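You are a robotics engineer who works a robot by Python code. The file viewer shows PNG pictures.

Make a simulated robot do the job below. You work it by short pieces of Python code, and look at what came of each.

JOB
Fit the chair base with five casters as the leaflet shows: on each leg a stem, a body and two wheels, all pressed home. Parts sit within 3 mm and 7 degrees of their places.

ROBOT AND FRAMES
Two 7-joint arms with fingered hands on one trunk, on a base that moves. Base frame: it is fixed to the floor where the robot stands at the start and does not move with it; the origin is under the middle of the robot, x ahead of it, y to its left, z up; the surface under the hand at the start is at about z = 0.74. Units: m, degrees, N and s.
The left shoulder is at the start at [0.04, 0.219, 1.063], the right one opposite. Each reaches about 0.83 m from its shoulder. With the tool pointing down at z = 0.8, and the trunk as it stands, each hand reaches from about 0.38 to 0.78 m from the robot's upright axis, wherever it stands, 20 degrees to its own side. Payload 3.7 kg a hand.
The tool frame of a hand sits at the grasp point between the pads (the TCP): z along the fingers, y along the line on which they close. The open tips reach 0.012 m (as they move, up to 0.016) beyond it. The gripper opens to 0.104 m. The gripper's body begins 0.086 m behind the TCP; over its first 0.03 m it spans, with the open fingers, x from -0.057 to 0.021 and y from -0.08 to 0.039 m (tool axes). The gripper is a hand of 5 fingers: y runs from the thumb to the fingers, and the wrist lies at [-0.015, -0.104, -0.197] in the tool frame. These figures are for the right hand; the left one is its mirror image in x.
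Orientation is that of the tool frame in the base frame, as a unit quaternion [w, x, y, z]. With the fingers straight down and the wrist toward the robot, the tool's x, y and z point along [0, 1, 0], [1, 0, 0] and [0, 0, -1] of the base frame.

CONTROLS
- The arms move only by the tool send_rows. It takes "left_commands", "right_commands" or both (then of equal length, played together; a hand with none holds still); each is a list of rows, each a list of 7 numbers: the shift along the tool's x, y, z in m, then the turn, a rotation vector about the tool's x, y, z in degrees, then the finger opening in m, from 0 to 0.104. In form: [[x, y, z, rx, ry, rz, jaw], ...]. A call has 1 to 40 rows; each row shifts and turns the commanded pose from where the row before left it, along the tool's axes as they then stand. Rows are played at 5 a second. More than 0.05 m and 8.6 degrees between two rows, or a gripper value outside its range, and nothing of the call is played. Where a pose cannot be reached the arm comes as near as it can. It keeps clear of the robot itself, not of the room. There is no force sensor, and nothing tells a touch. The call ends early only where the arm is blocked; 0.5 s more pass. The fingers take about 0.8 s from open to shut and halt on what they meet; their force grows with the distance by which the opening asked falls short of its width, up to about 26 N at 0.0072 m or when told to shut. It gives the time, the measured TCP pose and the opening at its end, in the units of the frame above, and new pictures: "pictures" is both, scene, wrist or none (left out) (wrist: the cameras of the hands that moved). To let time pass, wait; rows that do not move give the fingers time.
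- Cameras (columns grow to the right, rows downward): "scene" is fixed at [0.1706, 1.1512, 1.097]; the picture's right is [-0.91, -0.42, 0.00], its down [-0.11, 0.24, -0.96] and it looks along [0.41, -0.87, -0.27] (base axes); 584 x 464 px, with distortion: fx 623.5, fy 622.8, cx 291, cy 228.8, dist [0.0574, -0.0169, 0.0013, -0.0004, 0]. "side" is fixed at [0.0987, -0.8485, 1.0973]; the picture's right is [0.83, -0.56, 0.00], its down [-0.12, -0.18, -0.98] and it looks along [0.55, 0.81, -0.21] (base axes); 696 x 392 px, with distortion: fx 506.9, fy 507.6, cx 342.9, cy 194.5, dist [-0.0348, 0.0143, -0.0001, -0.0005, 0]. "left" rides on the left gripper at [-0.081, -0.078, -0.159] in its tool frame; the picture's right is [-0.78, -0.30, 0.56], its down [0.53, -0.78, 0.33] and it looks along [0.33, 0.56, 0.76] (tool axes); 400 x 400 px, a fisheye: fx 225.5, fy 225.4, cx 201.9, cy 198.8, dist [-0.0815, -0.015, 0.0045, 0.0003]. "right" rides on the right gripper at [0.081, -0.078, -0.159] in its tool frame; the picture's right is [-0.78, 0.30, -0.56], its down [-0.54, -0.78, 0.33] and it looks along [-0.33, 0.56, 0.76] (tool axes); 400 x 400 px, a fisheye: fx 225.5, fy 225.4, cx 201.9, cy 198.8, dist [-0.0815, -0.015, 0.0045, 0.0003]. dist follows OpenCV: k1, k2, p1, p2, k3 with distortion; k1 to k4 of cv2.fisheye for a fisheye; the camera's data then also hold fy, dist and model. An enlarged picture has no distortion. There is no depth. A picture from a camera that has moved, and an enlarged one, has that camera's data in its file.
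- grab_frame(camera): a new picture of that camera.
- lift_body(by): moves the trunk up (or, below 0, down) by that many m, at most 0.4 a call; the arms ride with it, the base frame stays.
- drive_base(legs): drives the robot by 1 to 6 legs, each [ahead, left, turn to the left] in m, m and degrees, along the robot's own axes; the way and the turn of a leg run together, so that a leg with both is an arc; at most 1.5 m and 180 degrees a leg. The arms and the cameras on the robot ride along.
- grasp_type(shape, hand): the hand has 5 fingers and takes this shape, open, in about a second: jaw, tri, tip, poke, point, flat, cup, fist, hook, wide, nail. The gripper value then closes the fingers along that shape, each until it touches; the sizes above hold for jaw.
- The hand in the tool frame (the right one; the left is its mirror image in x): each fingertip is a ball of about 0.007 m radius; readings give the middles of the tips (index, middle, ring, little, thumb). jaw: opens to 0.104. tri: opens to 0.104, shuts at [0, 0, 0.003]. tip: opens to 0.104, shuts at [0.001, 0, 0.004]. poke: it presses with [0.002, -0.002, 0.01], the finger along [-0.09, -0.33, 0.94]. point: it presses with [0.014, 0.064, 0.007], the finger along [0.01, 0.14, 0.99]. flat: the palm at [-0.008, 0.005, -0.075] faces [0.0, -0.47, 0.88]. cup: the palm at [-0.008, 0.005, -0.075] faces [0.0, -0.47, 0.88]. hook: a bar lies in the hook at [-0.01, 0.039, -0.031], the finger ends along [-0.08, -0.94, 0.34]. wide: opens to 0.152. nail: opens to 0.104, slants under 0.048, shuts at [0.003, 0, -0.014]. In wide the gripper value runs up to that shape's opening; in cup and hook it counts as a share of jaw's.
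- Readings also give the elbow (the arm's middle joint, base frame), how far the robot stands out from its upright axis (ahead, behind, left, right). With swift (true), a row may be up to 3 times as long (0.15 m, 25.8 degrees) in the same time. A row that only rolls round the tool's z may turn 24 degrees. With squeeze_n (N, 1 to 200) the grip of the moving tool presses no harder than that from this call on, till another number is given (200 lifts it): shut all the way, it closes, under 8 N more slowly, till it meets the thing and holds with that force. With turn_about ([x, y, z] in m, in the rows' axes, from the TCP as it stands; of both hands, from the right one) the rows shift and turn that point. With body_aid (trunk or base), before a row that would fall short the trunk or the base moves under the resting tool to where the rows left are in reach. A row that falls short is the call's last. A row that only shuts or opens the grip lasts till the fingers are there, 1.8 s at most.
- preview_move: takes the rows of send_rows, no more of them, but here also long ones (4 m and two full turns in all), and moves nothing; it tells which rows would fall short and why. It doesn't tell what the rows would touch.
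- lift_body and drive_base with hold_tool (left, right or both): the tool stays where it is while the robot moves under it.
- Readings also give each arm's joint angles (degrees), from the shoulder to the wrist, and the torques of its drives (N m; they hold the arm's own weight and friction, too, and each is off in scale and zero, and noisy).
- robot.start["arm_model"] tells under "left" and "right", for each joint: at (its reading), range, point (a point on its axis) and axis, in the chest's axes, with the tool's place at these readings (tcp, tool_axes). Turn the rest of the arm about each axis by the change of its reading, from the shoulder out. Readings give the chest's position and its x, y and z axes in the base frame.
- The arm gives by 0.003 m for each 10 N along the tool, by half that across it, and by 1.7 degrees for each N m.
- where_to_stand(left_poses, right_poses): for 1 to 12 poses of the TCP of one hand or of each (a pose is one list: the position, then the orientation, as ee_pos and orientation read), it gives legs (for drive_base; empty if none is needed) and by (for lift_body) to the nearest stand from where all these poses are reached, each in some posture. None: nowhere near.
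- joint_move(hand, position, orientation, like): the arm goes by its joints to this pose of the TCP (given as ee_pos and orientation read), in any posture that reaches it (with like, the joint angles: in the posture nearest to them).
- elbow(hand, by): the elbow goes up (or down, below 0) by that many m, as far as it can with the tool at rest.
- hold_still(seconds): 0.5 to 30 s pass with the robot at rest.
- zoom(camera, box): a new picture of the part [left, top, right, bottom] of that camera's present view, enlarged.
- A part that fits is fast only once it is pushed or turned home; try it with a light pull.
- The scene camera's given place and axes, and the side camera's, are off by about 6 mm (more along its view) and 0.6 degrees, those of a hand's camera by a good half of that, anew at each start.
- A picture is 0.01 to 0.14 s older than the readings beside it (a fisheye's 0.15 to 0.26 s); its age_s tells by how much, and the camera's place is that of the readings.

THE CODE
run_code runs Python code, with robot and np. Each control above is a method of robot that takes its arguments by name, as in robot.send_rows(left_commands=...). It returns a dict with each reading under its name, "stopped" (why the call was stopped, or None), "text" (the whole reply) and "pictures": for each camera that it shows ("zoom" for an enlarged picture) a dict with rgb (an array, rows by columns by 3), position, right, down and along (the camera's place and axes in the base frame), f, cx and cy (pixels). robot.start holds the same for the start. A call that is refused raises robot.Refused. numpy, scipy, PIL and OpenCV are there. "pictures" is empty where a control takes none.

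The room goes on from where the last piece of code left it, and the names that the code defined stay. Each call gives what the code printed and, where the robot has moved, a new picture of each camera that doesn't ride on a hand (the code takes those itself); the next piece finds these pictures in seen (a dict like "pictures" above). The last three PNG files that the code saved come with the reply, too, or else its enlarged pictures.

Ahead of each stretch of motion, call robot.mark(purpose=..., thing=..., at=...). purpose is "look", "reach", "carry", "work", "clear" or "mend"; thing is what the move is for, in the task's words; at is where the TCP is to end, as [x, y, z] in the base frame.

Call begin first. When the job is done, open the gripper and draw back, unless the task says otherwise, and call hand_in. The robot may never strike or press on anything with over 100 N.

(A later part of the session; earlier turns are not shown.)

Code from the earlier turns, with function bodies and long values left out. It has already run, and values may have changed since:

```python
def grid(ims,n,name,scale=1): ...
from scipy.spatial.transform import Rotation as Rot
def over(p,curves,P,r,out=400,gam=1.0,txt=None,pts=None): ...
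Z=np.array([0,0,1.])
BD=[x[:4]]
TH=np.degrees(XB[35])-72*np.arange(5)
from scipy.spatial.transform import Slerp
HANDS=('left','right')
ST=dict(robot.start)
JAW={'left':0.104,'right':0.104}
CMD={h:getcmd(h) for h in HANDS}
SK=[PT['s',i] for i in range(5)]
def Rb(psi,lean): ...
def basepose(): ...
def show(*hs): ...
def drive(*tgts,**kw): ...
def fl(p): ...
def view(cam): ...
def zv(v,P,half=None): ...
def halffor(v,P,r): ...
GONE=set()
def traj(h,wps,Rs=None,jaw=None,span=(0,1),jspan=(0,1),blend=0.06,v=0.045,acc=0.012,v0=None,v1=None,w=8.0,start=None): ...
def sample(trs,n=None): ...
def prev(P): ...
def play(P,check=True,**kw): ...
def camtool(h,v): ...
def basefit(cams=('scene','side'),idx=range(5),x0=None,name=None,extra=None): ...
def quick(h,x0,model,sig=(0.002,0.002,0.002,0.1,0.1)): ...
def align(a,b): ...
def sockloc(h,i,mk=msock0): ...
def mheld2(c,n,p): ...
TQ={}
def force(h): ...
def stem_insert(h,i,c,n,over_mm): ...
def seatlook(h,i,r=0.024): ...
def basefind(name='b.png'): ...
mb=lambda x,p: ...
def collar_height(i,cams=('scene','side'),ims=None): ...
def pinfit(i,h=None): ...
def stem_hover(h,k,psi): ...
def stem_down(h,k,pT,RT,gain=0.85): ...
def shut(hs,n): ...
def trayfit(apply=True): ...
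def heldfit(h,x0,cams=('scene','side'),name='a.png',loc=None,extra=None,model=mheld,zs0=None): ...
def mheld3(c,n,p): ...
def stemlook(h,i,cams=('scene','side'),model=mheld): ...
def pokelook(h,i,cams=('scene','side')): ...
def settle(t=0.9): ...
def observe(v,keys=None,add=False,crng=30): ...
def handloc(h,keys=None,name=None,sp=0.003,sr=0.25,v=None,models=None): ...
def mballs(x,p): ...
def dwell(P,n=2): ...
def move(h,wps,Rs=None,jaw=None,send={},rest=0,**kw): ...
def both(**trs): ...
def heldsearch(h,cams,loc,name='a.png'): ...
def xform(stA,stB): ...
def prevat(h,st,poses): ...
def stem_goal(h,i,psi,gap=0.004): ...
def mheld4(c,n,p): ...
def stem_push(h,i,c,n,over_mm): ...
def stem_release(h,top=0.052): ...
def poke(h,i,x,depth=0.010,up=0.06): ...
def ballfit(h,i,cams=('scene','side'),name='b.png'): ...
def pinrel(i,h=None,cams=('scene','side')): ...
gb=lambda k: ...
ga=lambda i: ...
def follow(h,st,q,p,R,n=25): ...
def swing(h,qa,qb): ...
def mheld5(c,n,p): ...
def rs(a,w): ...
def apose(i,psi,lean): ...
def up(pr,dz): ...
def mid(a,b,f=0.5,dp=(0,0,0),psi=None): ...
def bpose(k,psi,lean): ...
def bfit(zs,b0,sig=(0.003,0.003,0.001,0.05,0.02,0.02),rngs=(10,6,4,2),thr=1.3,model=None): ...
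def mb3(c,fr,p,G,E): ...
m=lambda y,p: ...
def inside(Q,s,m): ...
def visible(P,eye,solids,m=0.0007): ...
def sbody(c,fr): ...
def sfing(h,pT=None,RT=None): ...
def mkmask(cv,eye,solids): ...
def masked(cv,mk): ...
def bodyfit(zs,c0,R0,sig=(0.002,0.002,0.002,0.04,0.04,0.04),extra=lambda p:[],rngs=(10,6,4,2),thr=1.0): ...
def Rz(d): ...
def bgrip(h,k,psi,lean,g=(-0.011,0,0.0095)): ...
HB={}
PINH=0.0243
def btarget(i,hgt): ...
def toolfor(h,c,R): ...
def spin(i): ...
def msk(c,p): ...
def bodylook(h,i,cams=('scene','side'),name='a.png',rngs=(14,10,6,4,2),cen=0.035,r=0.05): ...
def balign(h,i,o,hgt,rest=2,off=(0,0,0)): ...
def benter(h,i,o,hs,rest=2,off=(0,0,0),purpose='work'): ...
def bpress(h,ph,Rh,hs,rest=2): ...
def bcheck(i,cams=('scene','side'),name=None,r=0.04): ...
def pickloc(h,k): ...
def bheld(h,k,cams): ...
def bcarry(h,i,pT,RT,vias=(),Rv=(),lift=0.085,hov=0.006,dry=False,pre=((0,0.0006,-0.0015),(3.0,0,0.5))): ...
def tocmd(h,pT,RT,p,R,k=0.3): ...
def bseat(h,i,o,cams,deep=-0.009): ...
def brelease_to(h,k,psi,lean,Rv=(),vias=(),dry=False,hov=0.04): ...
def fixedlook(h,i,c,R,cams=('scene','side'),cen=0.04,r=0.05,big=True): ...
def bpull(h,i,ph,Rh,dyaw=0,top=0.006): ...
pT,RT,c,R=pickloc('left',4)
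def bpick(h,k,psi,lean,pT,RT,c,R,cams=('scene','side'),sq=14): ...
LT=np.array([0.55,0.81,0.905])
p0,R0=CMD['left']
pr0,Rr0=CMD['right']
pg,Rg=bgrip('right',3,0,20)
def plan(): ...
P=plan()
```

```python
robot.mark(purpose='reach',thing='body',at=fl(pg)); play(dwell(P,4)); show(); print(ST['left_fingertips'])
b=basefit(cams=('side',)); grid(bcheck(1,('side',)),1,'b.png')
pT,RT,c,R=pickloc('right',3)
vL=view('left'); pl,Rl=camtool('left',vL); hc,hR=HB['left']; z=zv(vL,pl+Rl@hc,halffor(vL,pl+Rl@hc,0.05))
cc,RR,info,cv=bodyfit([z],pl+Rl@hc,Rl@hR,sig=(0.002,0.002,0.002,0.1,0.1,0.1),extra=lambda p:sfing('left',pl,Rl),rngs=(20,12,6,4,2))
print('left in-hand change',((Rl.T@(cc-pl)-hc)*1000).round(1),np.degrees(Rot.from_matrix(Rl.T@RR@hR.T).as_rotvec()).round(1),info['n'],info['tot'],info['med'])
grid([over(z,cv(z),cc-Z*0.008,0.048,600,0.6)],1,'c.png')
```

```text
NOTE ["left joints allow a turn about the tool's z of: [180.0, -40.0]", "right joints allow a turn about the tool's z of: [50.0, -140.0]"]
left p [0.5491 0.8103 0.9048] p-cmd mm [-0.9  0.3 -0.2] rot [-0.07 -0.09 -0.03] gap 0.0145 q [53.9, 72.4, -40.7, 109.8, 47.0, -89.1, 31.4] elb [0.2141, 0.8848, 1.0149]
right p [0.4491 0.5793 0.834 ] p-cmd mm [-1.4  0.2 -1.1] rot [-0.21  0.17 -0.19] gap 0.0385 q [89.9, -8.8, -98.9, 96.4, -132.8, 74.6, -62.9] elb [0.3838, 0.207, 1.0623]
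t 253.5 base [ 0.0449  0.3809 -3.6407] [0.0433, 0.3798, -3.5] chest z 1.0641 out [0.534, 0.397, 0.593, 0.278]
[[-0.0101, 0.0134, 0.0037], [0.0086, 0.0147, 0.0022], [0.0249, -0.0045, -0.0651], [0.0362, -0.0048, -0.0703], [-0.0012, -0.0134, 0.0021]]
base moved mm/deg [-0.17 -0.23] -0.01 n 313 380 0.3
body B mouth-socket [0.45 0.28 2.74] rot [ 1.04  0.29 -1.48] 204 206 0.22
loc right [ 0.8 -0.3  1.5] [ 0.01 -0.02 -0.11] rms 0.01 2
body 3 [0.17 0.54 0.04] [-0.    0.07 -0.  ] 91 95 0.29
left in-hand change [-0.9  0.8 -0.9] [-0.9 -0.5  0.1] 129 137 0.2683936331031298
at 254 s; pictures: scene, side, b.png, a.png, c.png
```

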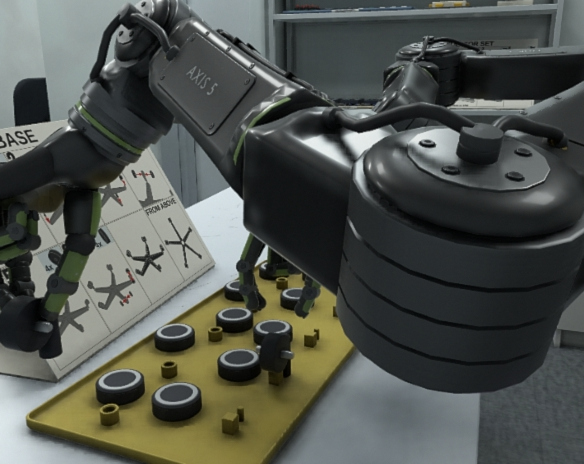

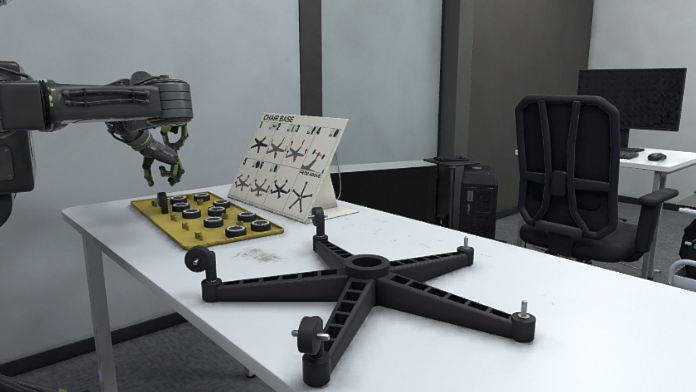

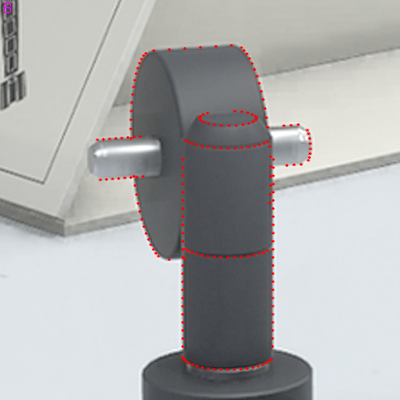

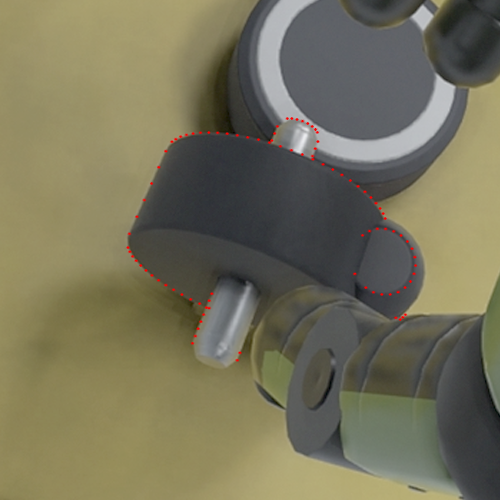

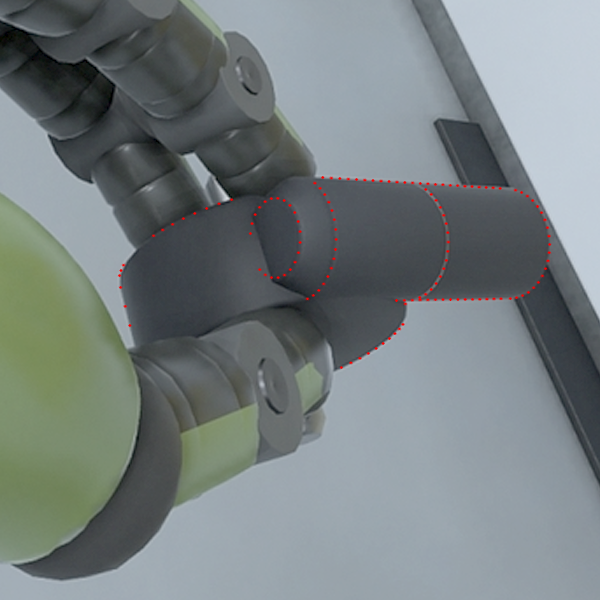

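```python
HB['left']=(Rl.T@(cc-pl),Rl.T@RR)
pTr,RTr=bpick('right',3,0,20,pT,RT,c,R,cams=('side',),sq=12)
p0,R0=CMD['right']
for F2 in [(0.19,-0.24,-7),(0.16,-0.24,-5),(0.16,-0.2,-4),(0.16,-0.28,-12)]:
    f=xform(basepose(),F2)
    D=toolfor('right',*btarget(3,PINH+0.006)); Dm=f(*up(D,0.06))
    md=((p0+Z*0.11+Dm[0])/2,Rb(-80,20))
    print(F2,'R',Dm[0],prevat('right',basepose(),[(p0+Z*0.09,R0),md,Dm,f(*up(D,-0.04))]))
    C=toolfor('left',*btarget(2,PINH+0.006))
    print('   L',prevat('left',basepose(),[f(*up(C,0.05)),f(*up(C,-0.04))]))
```

```text
NOTE ["right joints allow a turn about the tool's z of: [50.0, -130.0]"]
NOTE ["right joints allow a turn about the tool's z of: [50.0, -130.0]"]
right p [0.4504 0.5768 0.7946] p-cmd mm [-0.1 -0.4 -0.1] rot [-0.1   0.27 -0.37] gap 0.0133 q [76.7, -7.5, -95.4, 94.8, -144.1, 78.1, -68.9] elb [0.3744, 0.2018, 0.9966]
t 256.1 base [ 0.0453  0.3813 -3.6407] [0.0433, 0.3798, -3.5] chest z 1.0662 out [0.534, 0.396, 0.593, 0.277]
loc right [1.5 0.8 2. ] [ 0.   -0.07 -0.08] rms 0.02 3
held [-0.79  0.04  0.05] [ 0.13 -1.3  -0.05] 228 239 0.25 in hand [ 6.4 -2.1 13.4] [[0.0078, 0.0135, 0.0039], [-0.0074, 0.013, 0.0041], [-0.0253, -0.007, -0.0561], [-0.0368, -0.008, -0.0632], [0.0, -0.0159, 0.0032]]
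(0.19, -0.24, -7) R [0.551  0.2005 0.9148] ['every row is in reach']
   L ['every row is in reach']
(0.16, -0.24, -5) R [0.5744 0.1837 0.9148] ['every row is in reach']
   L ['every row is in reach']
(0.16, -0.2, -4) R [0.5711 0.1345 0.9148] ['every row is in reach']
   L ['every row is in reach']
(0.16, -0.28, -12) R [0.5887 0.2892 0.9148] ['right hand would fall short: row 3, 4 (row 3: joint 2, 3, 6 at its end (1 is at the shoulder); short by 0.016 m and 7.0 degrees; no clear posture reaches the last pose from here; it does with the base 0.1 m ahead and 0.0 to the left; it does with the tool turned by [7.0, -12.0, 5.0] degrees about the base axes; with body_aid the robot looks for a place from which the rows are in reach)']
   L ['every row is in reach']
at 256 s; pictures: scene, side, b.png
```

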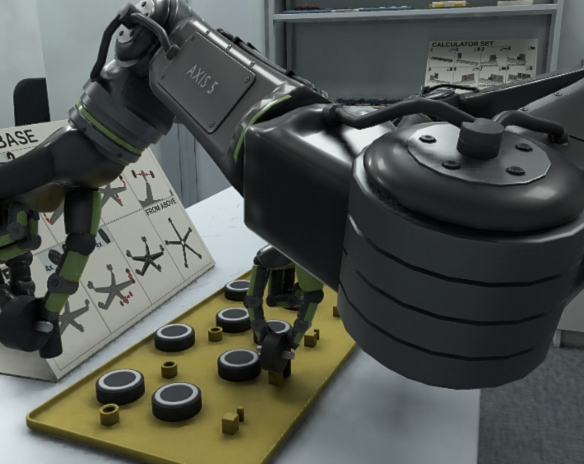

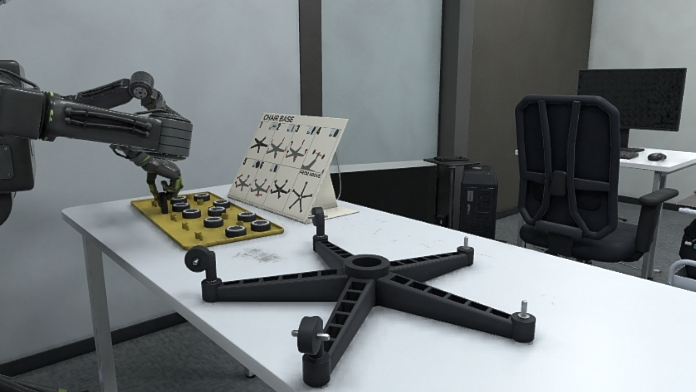

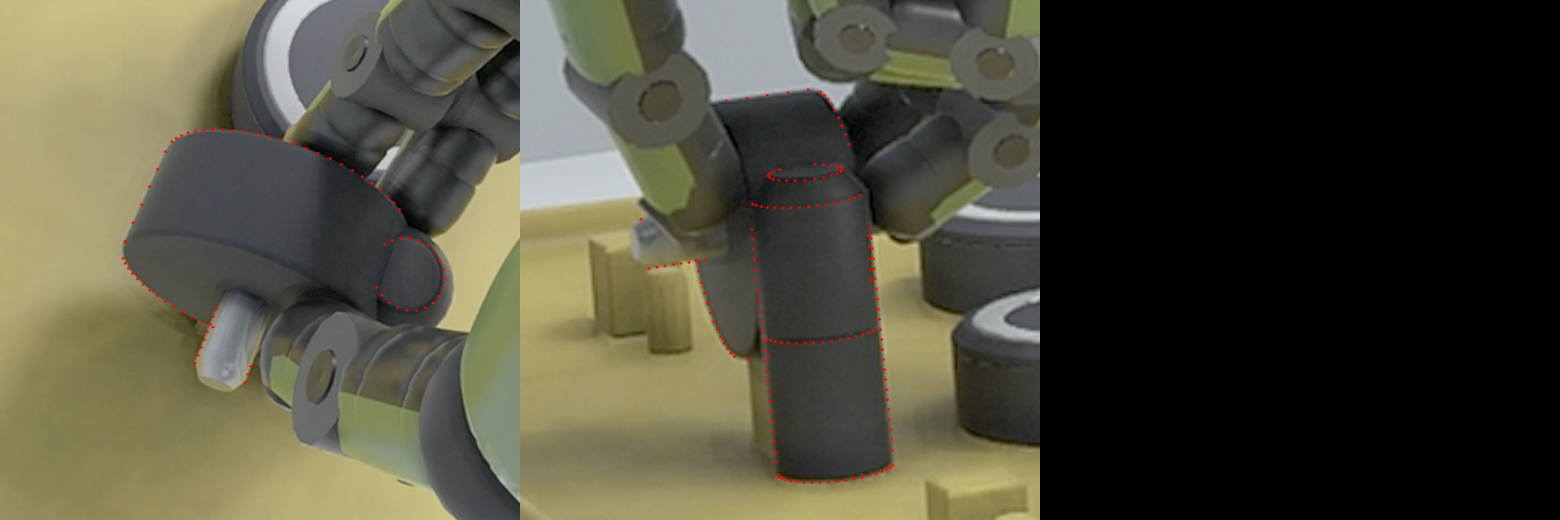

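```python
F2=(0.16,-0.21,-4); f=xform(basepose(),F2); p0,R0=CMD['right']
D=toolfor('right',*btarget(3,PINH+0.006)); Dm=f(*up(D,0.06))
robot.mark(purpose='carry',thing='body',at=fl(D[0]))
P=sample({'right':traj('right',[p0+Z*0.11,Dm[0]],[Rb(-80,20),Dm[1]],span=(0.1,1),blend=0.06)}); print(len(P['right'])); play(P)
drive(F2); show()
def inhand(h,name=None):
    v=view(h); p_,R_=camtool(h,v); hc,hR=HB[h]; z=zv(v,p_+R_@hc,halffor(v,p_+R_@hc,0.05))
    cc,RR,info,cv=bodyfit([z],p_+R_@hc,R_@hR,sig=(0.0015,0.0015,0.0015,0.1,0.1,0.1),extra=lambda p:sfing(h,p_,R_),rngs=(20,12,6,4,2))
    print(h,'in-hand change',((R_.T@(cc-p_)-hc)*1000).round(1),np.degrees(Rot.from_matrix(R_.T@RR@hR.T).as_rotvec()).round(1),info['n'],info['tot'],round(info['med'],2),ST[h+'_fingertips'])
    return (R_.T@(cc-p_),R_.T@RR),over(z,cv(z),cc-Z*0.008,0.048,600,0.6)
hl,il=inhand('left'); hr,ir=inhand('right'); grid([il,ir],2,'a.png')
```

```text
24
NOTE ["right joints allow a turn about the tool's z of: [150.0, -190.0]"]
left p [0.6719 0.2122 0.9054] p-cmd mm [0.  0.2 0.5] rot [-0.11  0.03 -0.01] gap 0.0145 q [53.7, 72.7, -40.6, 109.8, 47.2, -88.7, 31.5] elb [0.3346, 0.2963, 1.0151]
right p [ 0.6834 -0.4531  0.9175] p-cmd mm [0.3 1.2 1.4] rot [-0.1  -0.02 -0.02] gap 0.0111 q [108.0, 5.3, -127.1, 49.1, -64.9, 115.8, 12.9] elb [0.4831, -0.4704, 1.1496]
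t 265.2 base [ 0.1614 -0.2099 -4.5195] [0.1617, -0.211, -4.8] chest z 1.065 out [0.658, 0.397, 0.594, 0.309]
left in-hand change [0.1 0.1 0.1] [ 0.1 -0.1 -0.1] 126 136 0.22 [[-0.0101, 0.0134, 0.0037], [0.0086, 0.0147, 0.0022], [0.0249, -0.0045, -0.0651], [0.0362, -0.0048, -0.0703], [-0.0012, -0.0134, 0.0021]]
right in-hand change [-0.   0.9 -0.1] [-0.9 -2.5  2.7] 70 76 0.22 [[0.0086, 0.0121, 0.0033], [-0.0082, 0.0117, 0.0034], [-0.0245, -0.0044, -0.0657], [-0.0367, -0.0053, -0.0706], [0.0011, -0.0158, 0.0025]]
at 265 s; pictures: scene, side, a.png
```

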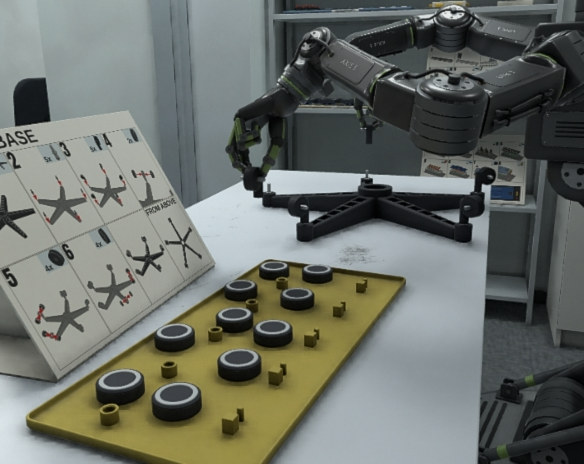

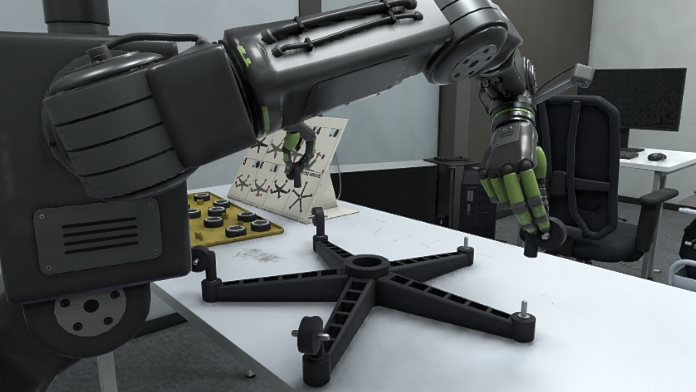

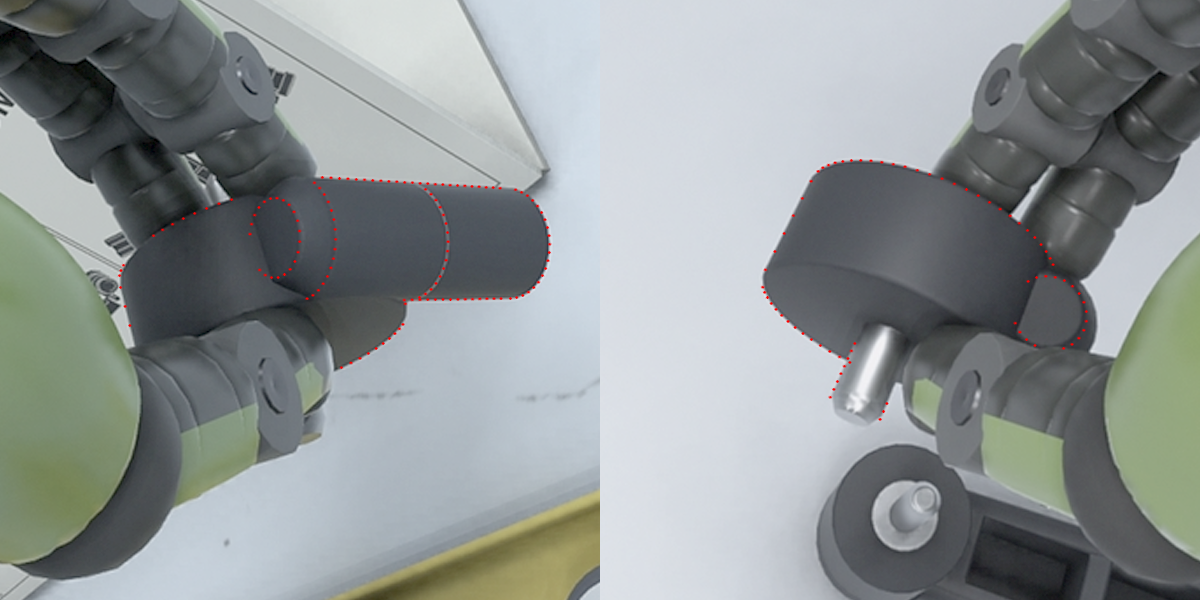

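```python
HB['left']=hl; HB['right']=hr
pr,Rr=camtool('right',view('right'))
oR=fixedlook('right',3,pr+Rr@hr[0],Rr@hr[1],cen=0.115,big=False); HB['right']=oR['HB']
pl,Rl=camtool('left',view('left'))
phr,Rhr=tocmd('right',oR['pT'],oR['RT'],*toolfor('right',*btarget(3,PINH+0.005)))
phl,Rhl=tocmd('left',pl,Rl,*toolfor('left',*btarget(2,PINH+0.005)))
tl=traj('left',[CMD['left'][0]*0.4+phl*0.6+[0.02,0,0.03],phl+Z*0.028,phl],Rhl,span=(0,0.9),blend=0.04)
tr=traj('right',[phr+Z*0.02,phr],Rhr,span=(0,0.7),blend=0.01,acc=0.006)
P=dwell(both(left=(0,tl),right=(0,tr)),4); print(len(P['left']),prev(P))
robot.mark(purpose='carry',thing='body',at=fl(phl)); play(P); show()
c,R=btarget(3,PINH+0.005); oR=fixedlook('right',3,c,R,big=False)
import shutil; shutil.copy('a.png','b.png')
oL=bodylook('left',2,cams=('side','scene'))
```

```text
mouth-socket [-2.23 -4.27 93.74] rot [ 1.6  1.2 -3. ] 284 295 0.39
20 ['every row is in reach']
NOTE ["left joints allow a turn about the tool's z of: [20.0, -130.0]", "right joints allow a turn about the tool's z of: [150.0, -190.0]"]
left p [ 0.8572 -0.1766  0.8521] p-cmd mm [-0.5  1.7 -0.3] rot [ 0.23 -0.15 -0.03] gap 0.0144 q [73.0, 13.9, -49.8, 49.0, 71.8, -66.4, -61.9] elb [0.5224, 0.0439, 0.9871]
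right p [ 0.6848 -0.448   0.8549] p-cmd mm [-0.3 -0.1  2. ] rot [ 0.04 -0.15  0.22] gap 0.0131 q [102.9, 4.7, -128.2, 53.1, -68.4, 108.7, 16.4] elb [0.4921, -0.4662, 1.1252]
t 270.1 base [ 0.162  -0.2116 -4.5253] [0.1617, -0.2111, -4.8] chest z 1.0642 out [0.731, 0.396, 0.359, 0.308]
mouth-socket [ 3.48  0.98 30.07] rot [ 1.3 -3.6 -0.1] 258 277 0.36
socket in hand cam [-0.3  1.2 -1.3] 110 115 0.28
mouth-socket mm [ 1.02  1.71 29.58] rot [ 1.88 -0.04 -0.42] n 392 431 0.41 | in-hand change [0.7 0.5 1.3] [1.5 0.1 1.1]
at 270 s; pictures: scene, side, b.png, a.png
```

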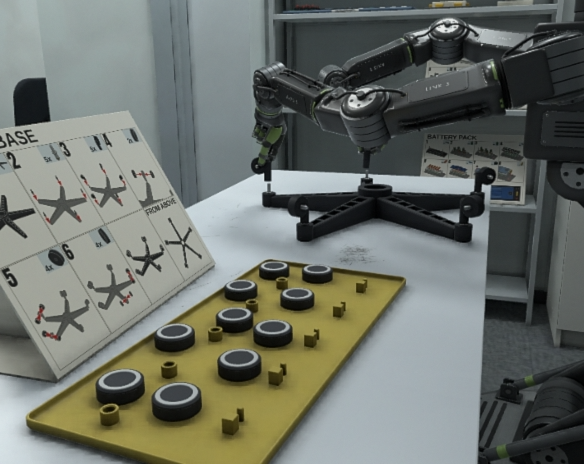

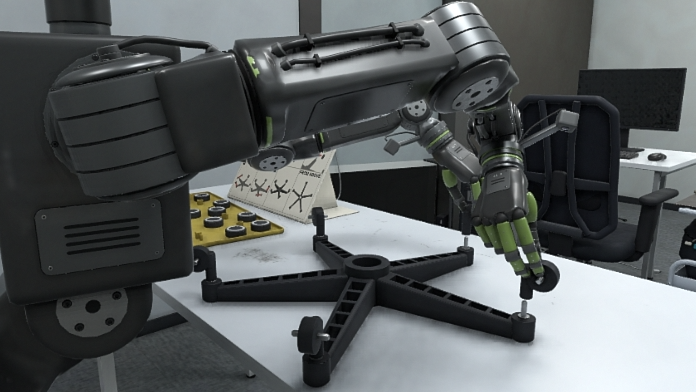

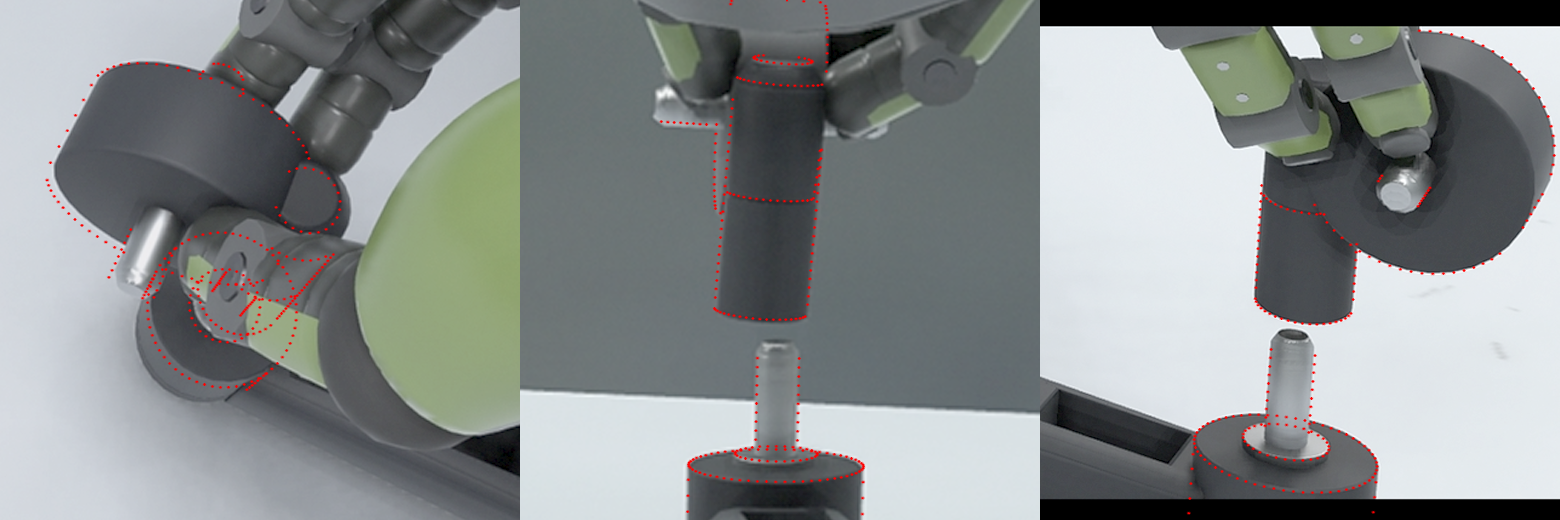

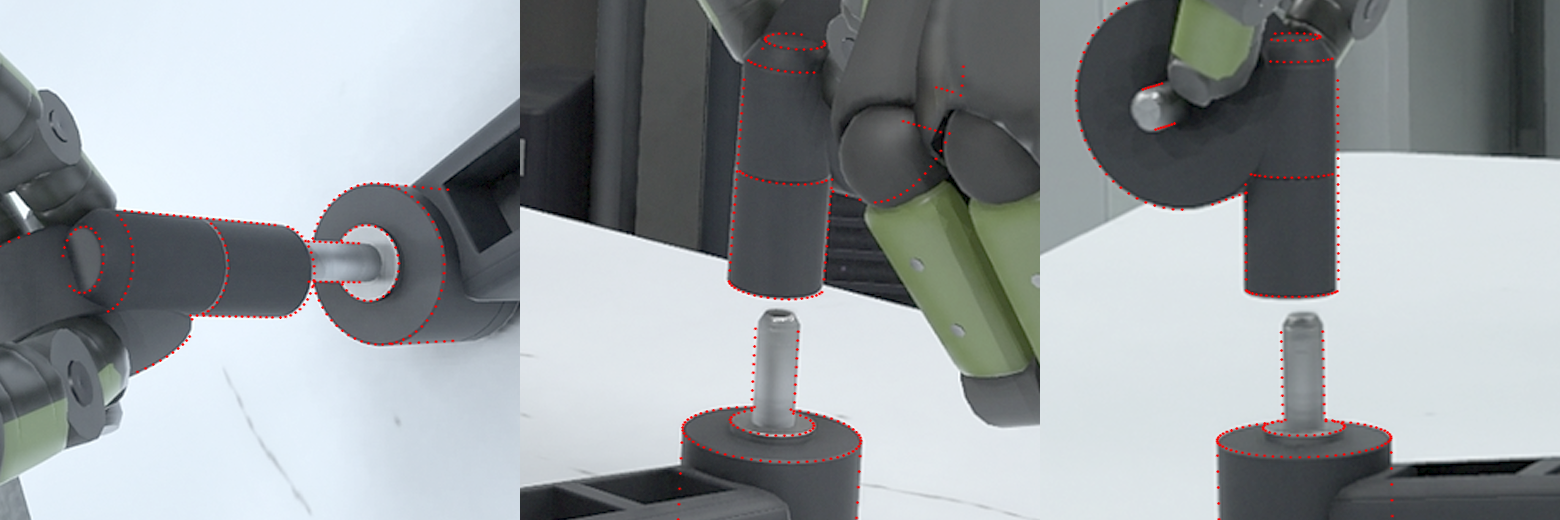

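```python
def balign2(O,hgt,rest=3):
    P={}
    for h,(i,o) in O.items():
        HB[h]=o['HB']; c,R=btarget(i,hgt); ph,Rh=tocmd(h,o['pT'],o['RT'],*toolfor(h,c,R)); p0,R0=CMD[h]
        sl=Slerp([0,1],Rot.from_matrix([R0,Rh])); d=ph-p0
        P[h]=[(p0+d*[a,a,b],sl(a).as_matrix(),JAW[h]) for a,b in ((0.6,0.35),(1,0.75),(1,1))]
    robot.mark(purpose='carry',thing='body',at=fl(ph)); play(dwell(P,rest)); show()
balign2({'left':(2,oL),'right':(3,oR)},PINH+0.0012)
c,R=btarget(3,PINH+0.0012); oR=fixedlook('right',3,c,R,big=False); shutil.copy('a.png','b.png')
oL=bodylook('left',2,cams=('side','scene'))
```

```text
NOTE ["left joints allow a turn about the tool's z of: [20.0, -130.0]", "right joints allow a turn about the tool's z of: [150.0, -190.0]"]
left p [ 0.8563 -0.1765  0.8484] p-cmd mm [-0.1  0.7  0.3] rot [-0.11  0.09  0.08] gap 0.0144 q [71.7, 14.4, -48.7, 49.7, 72.7, -65.4, -61.8] elb [0.5197, 0.0477, 0.9794]
right p [ 0.6844 -0.4472  0.8515] p-cmd mm [0.2 0.7 1.5] rot [ 0.05  0.   -0.01] gap 0.0129 q [100.5, 2.1, -129.1, 47.1, -68.4, 112.4, 12.4] elb [0.497, -0.4524, 1.1129]
t 271.3 base [ 0.162  -0.2116 -4.5253] [0.1617, -0.2111, -4.8] chest z 1.0642 out [0.73, 0.396, 0.362, 0.294]
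mouth-socket [-2.84 -0.73 26.43] rot [-1.2  2.2  0.1] 248 282 0.34
socket in hand cam [-0.5 -0.2 -0.4] 103 107 0.35
mouth-socket mm [ 0.08 -0.29 24.9 ] rot [-0.56 -0.64  0.7 ] n 399 429 0.33 | in-hand change [-0.  -0.3 -0.5] [-0.2  0.8 -0.6]
at 271 s; pictures: scene, side, b.png, a.png
```

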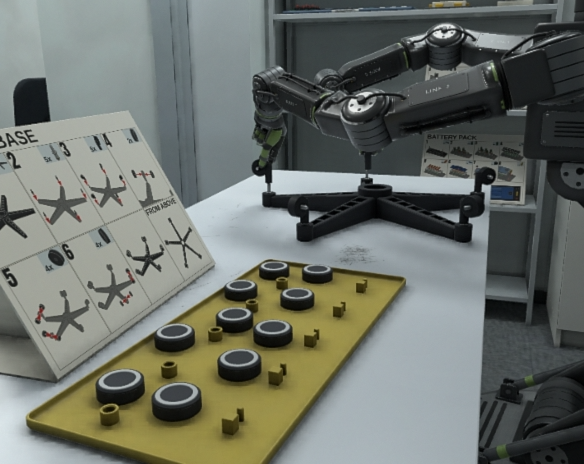

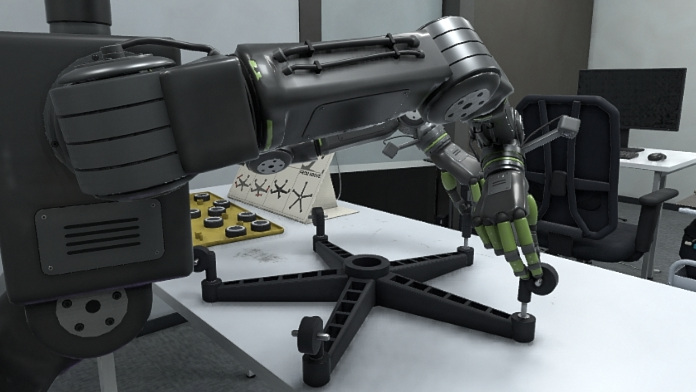

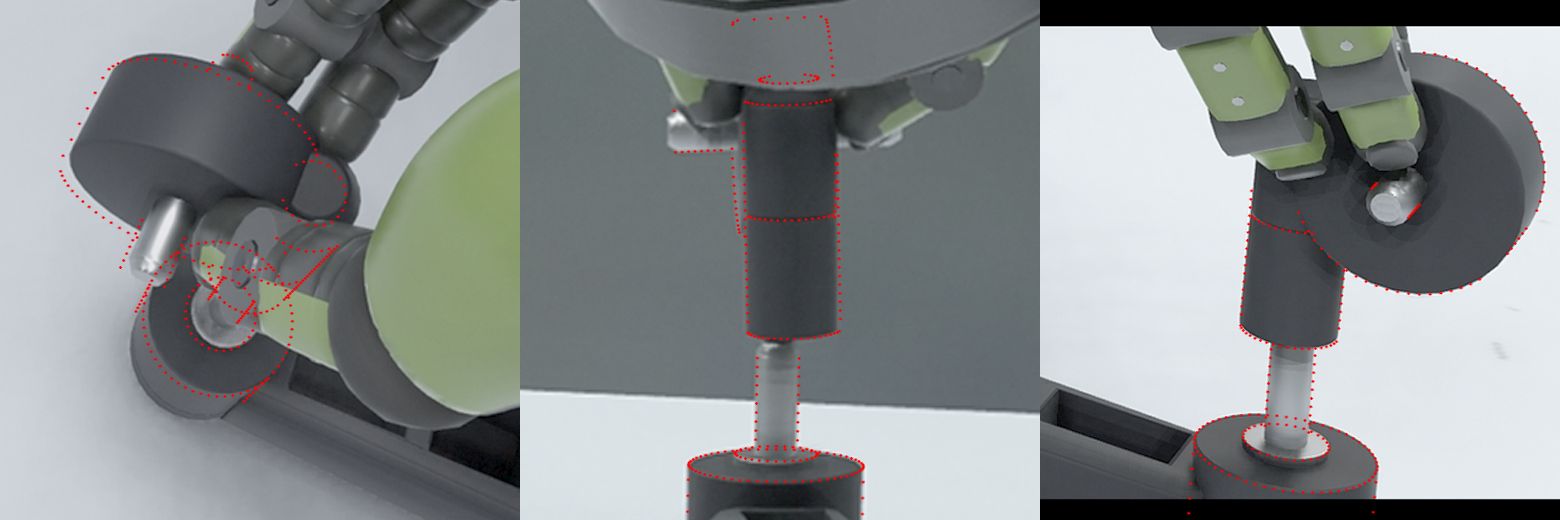

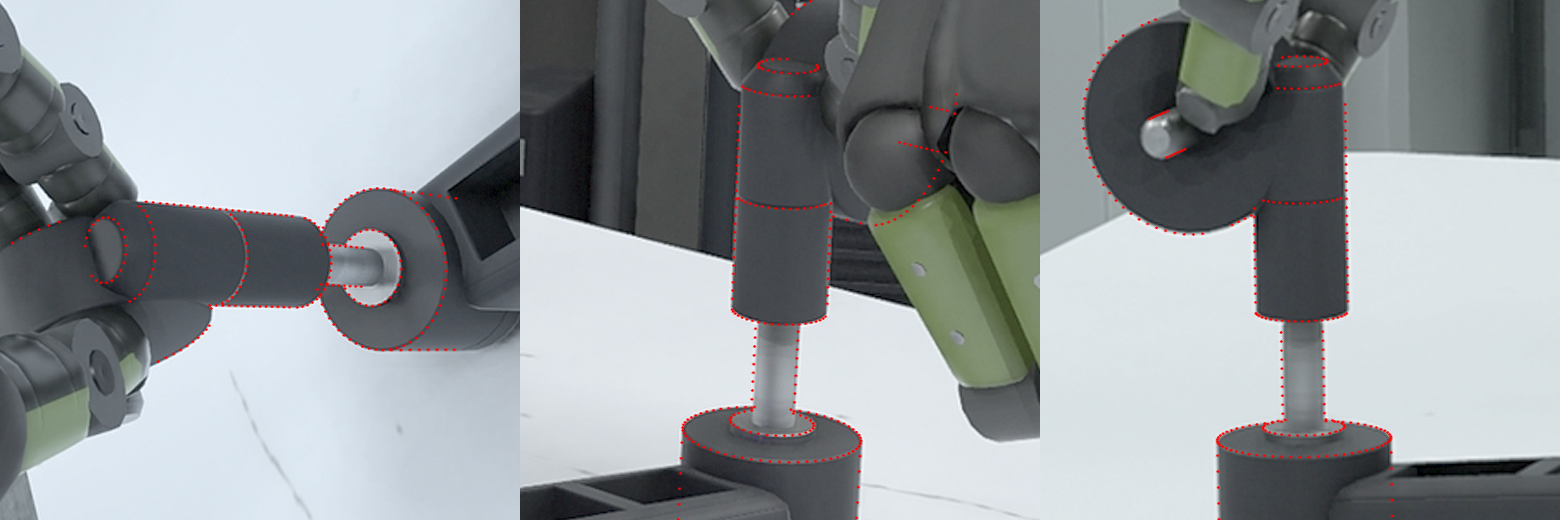

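```python
HB['left']=oL['HB']; HB['right']=oR['HB']
phl,Rhl=tocmd('left',oL['pT'],oL['RT'],*toolfor('left',*btarget(2,0)))
d=np.r_[(SK[3]-oR['mouth'])[:2],0]; pr,Rr=CMD['right']
for h in HANDS: TQ[h]=np.array(ST[h+'_joint torques'])
robot.mark(purpose='work',thing='body',at=fl(phl+Z*0.003))
play(dwell({'left':[(phl+Z*z,Rhl,0.0) for z in (0.0235,0.021,0.017)],'right':[(pr+d*a-Z*z,Rr,0.0) for a,z in ((0.6,0.0002),(0.95,0.0008),(0.95,0.0015))]},2)); show()
c,R=btarget(3,PINH+0.001); oR=fixedlook('right',3,c,R,big=False); shutil.copy('a.png','b.png')
oL=bodylook('left',2,cams=('side','scene'))
```

```text
NOTE ["left joints allow a turn about the tool's z of: [20.0, -130.0]", "right joints allow a turn about the tool's z of: [150.0, -190.0]"]
left p [ 0.8585 -0.1764  0.841 ] p-cmd mm [1.7 0.6 0.7] rot [ 0.03 -0.14 -0.02] gap 0.0144 q [71.8, 13.6, -48.8, 47.5, 73.0, -65.6, -63.8] elb [0.5194, 0.0416, 0.9833]
right p [ 0.6874 -0.4467  0.8505] p-cmd mm [0.5 0.5 2. ] rot [ 0.05  0.   -0.01] gap 0.0133 q [99.9, 1.2, -129.2, 45.1, -68.7, 112.7, 11.4] elb [0.4935, -0.4472, 1.1071]
t 272.4 base [ 0.162  -0.2117 -4.5253] [0.1617, -0.2111, -4.8] chest z 1.0642 out [0.731, 0.396, 0.357, 0.29]
mouth-socket [ 0.44  0.67 25.66] rot [-1.4  1.9  1.1] 254 278 0.33
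socket in hand cam [-0.2  0.1 -0.4] 88 96 0.19
mouth-socket mm [ 0.16 -0.11 17.9 ] rot [-0.66 -0.21  0.18] n 405 432 0.31 | in-hand change [-0.3 -0.5 -1.2] [-0.6 -0.1 -0.5]
at 272 s; pictures: scene, side, b.png, a.png
```

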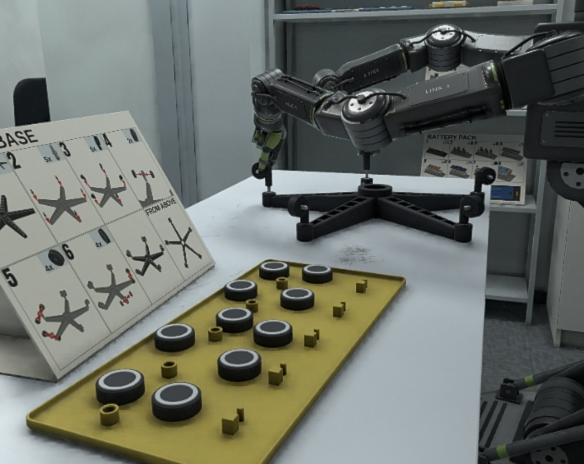

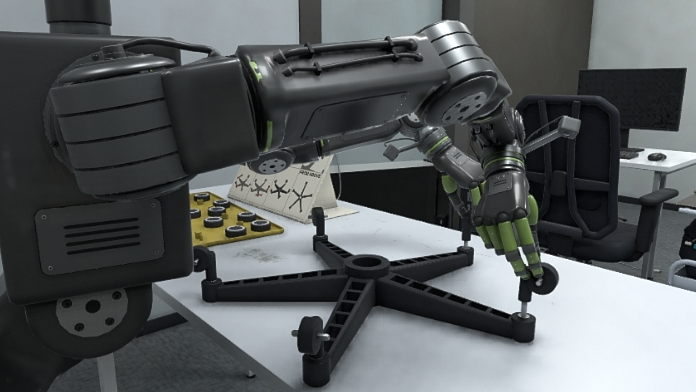

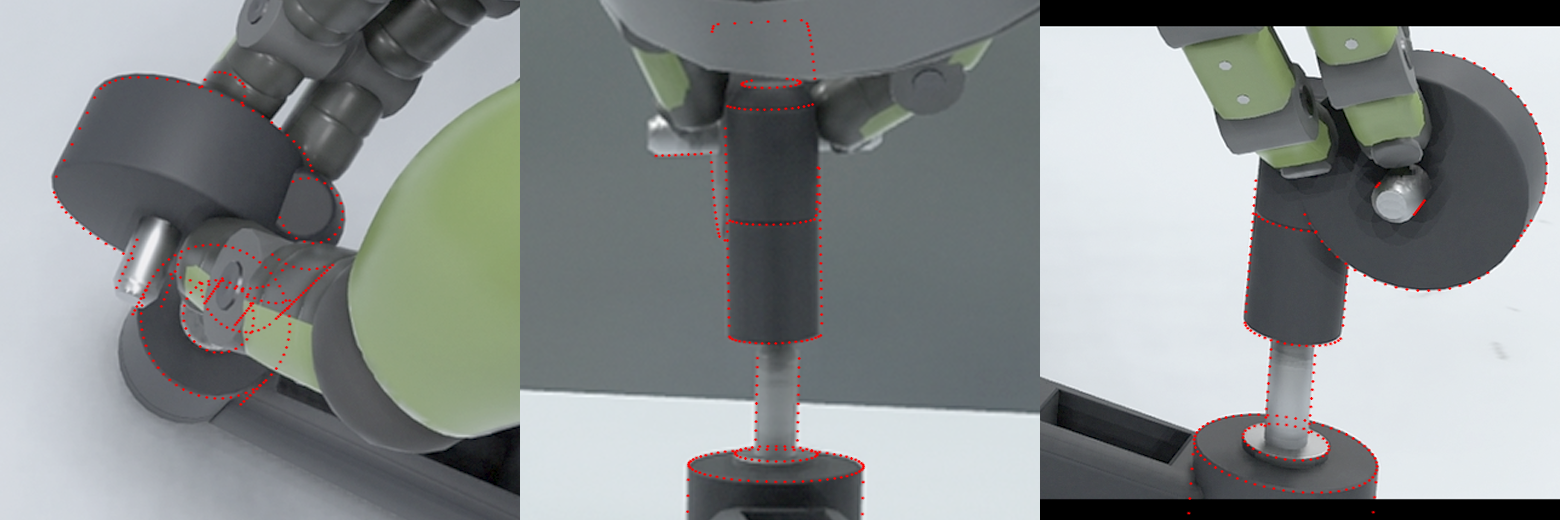

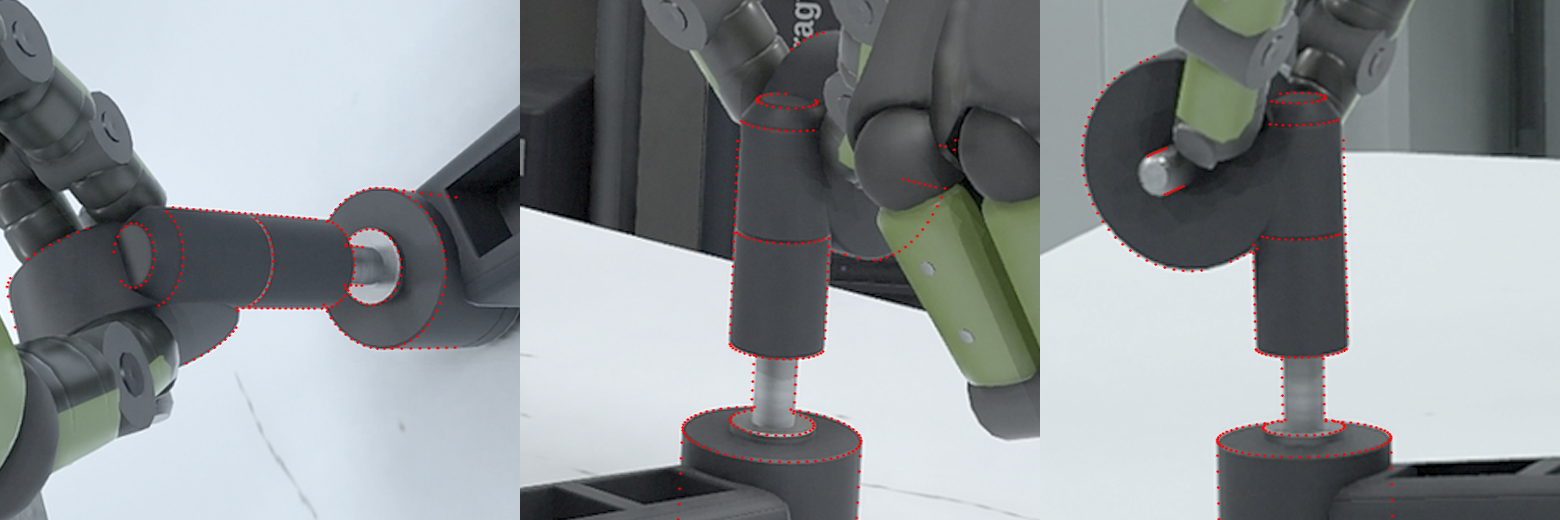

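```python
pr,Rr=CMD['right']; phr=pr-Z*(oR['mouth'][2]-SK[3][2]-0.001)
robot.mark(purpose='work',thing='body',at=fl(phr+Z*0.003))
play({'right':[(phr+np.array([-0.0015,-0.0014,0])*a+Z*z,Rr,0.0) for a,z in ((0.2,0.0225),(0.4,0.02),(0.8,0.016))]}); show('right'); phr=phr+[-0.0015,-0.0014,0]
c,R=btarget(3,0.017); oR=fixedlook('right',3,c,R,cen=0.03,big=False)
if oR['mouth'][2]-SK[3][2]<0.020:
    hs=[0.012,0.007,0.003,-0.001,-0.005,-0.009]
    play(dwell({'left':[(phl+Z*(z-0.001),Rhl,0.0) for z in hs],'right':[(phr+Z*(z-0.001),Rr,0.0) for z in hs]},1),squeeze_n=15); show(); print(force('left'),force('right'))
    c,R=btarget(3,0.003); oR=fixedlook('right',3,c,R,cen=0.03,big=False); shutil.copy('a.png','b.png')
    HB['left']=oL['HB']; oL=bodylook('left',2,cams=('side','scene'),cen=0.025)
```

```text
NOTE ["right joints allow a turn about the tool's z of: [150.0, -190.0]"]
right p [ 0.6869 -0.4486  0.8404] p-cmd mm [ 1.2 -0.2  0.5] rot [ 0.11  0.1  -0.02] gap 0.0134 q [99.1, 1.5, -129.3, 45.3, -69.0, 111.8, 11.8] elb [0.4963, -0.4496, 1.1021]
t 273.3 base [ 0.1621 -0.2117 -4.5195] [0.1617, -0.2111, -4.8] chest z 1.0642 out [0.731, 0.396, 0.357, 0.291]
mouth-socket [-0.31 -0.25 17.07] rot [-0.9  2.   0.9] 263 279 0.42
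NOTE ["left joints allow a turn about the tool's z of: [10.0, -130.0]", "right joints allow a turn about the tool's z of: [150.0, -190.0]"]
left p [ 0.856  -0.1786  0.8246] p-cmd mm [-0.8 -1.6 11.3] rot [-0.39 -0.87  0.01] gap 0.0151 q [70.6, 13.4, -50.4, 46.1, 74.4, -62.4, -65.6] elb [0.5179, 0.0399, 0.9718]
right p [ 0.6863 -0.4485  0.8245] p-cmd mm [ 0.9  0.1 10.6] rot [-0.27 -0.52 -0.16] gap 0.0133 q [96.5, 0.6, -129.7, 43.1, -70.1, 110.6, 11.7] elb [0.4976, -0.4441, 1.0907]
t 274.9 base [ 0.1588 -0.2121 -4.5253] [0.1617, -0.2111, -4.8] chest z 1.0658 out [0.73, 0.398, 0.356, 0.285]
[ 0.4  1.  15.3] [-0.2 -0.1 22.7]
mouth-socket [ 0.2  -0.38  2.63] rot [-0.7  0.1  3.1] 268 277 0.33
socket in hand cam [-0.7 -0.1 -0.7] 66 72 0.27
mouth-socket mm [0.32 0.03 2.83] rot [ 0.06 -0.08 -0.37] n 396 432 0.33 | in-hand change [1.2 0.3 0. ] [ 0.9 -0.8  0.9]
at 275 s; pictures: scene, side, b.png, a.png
```

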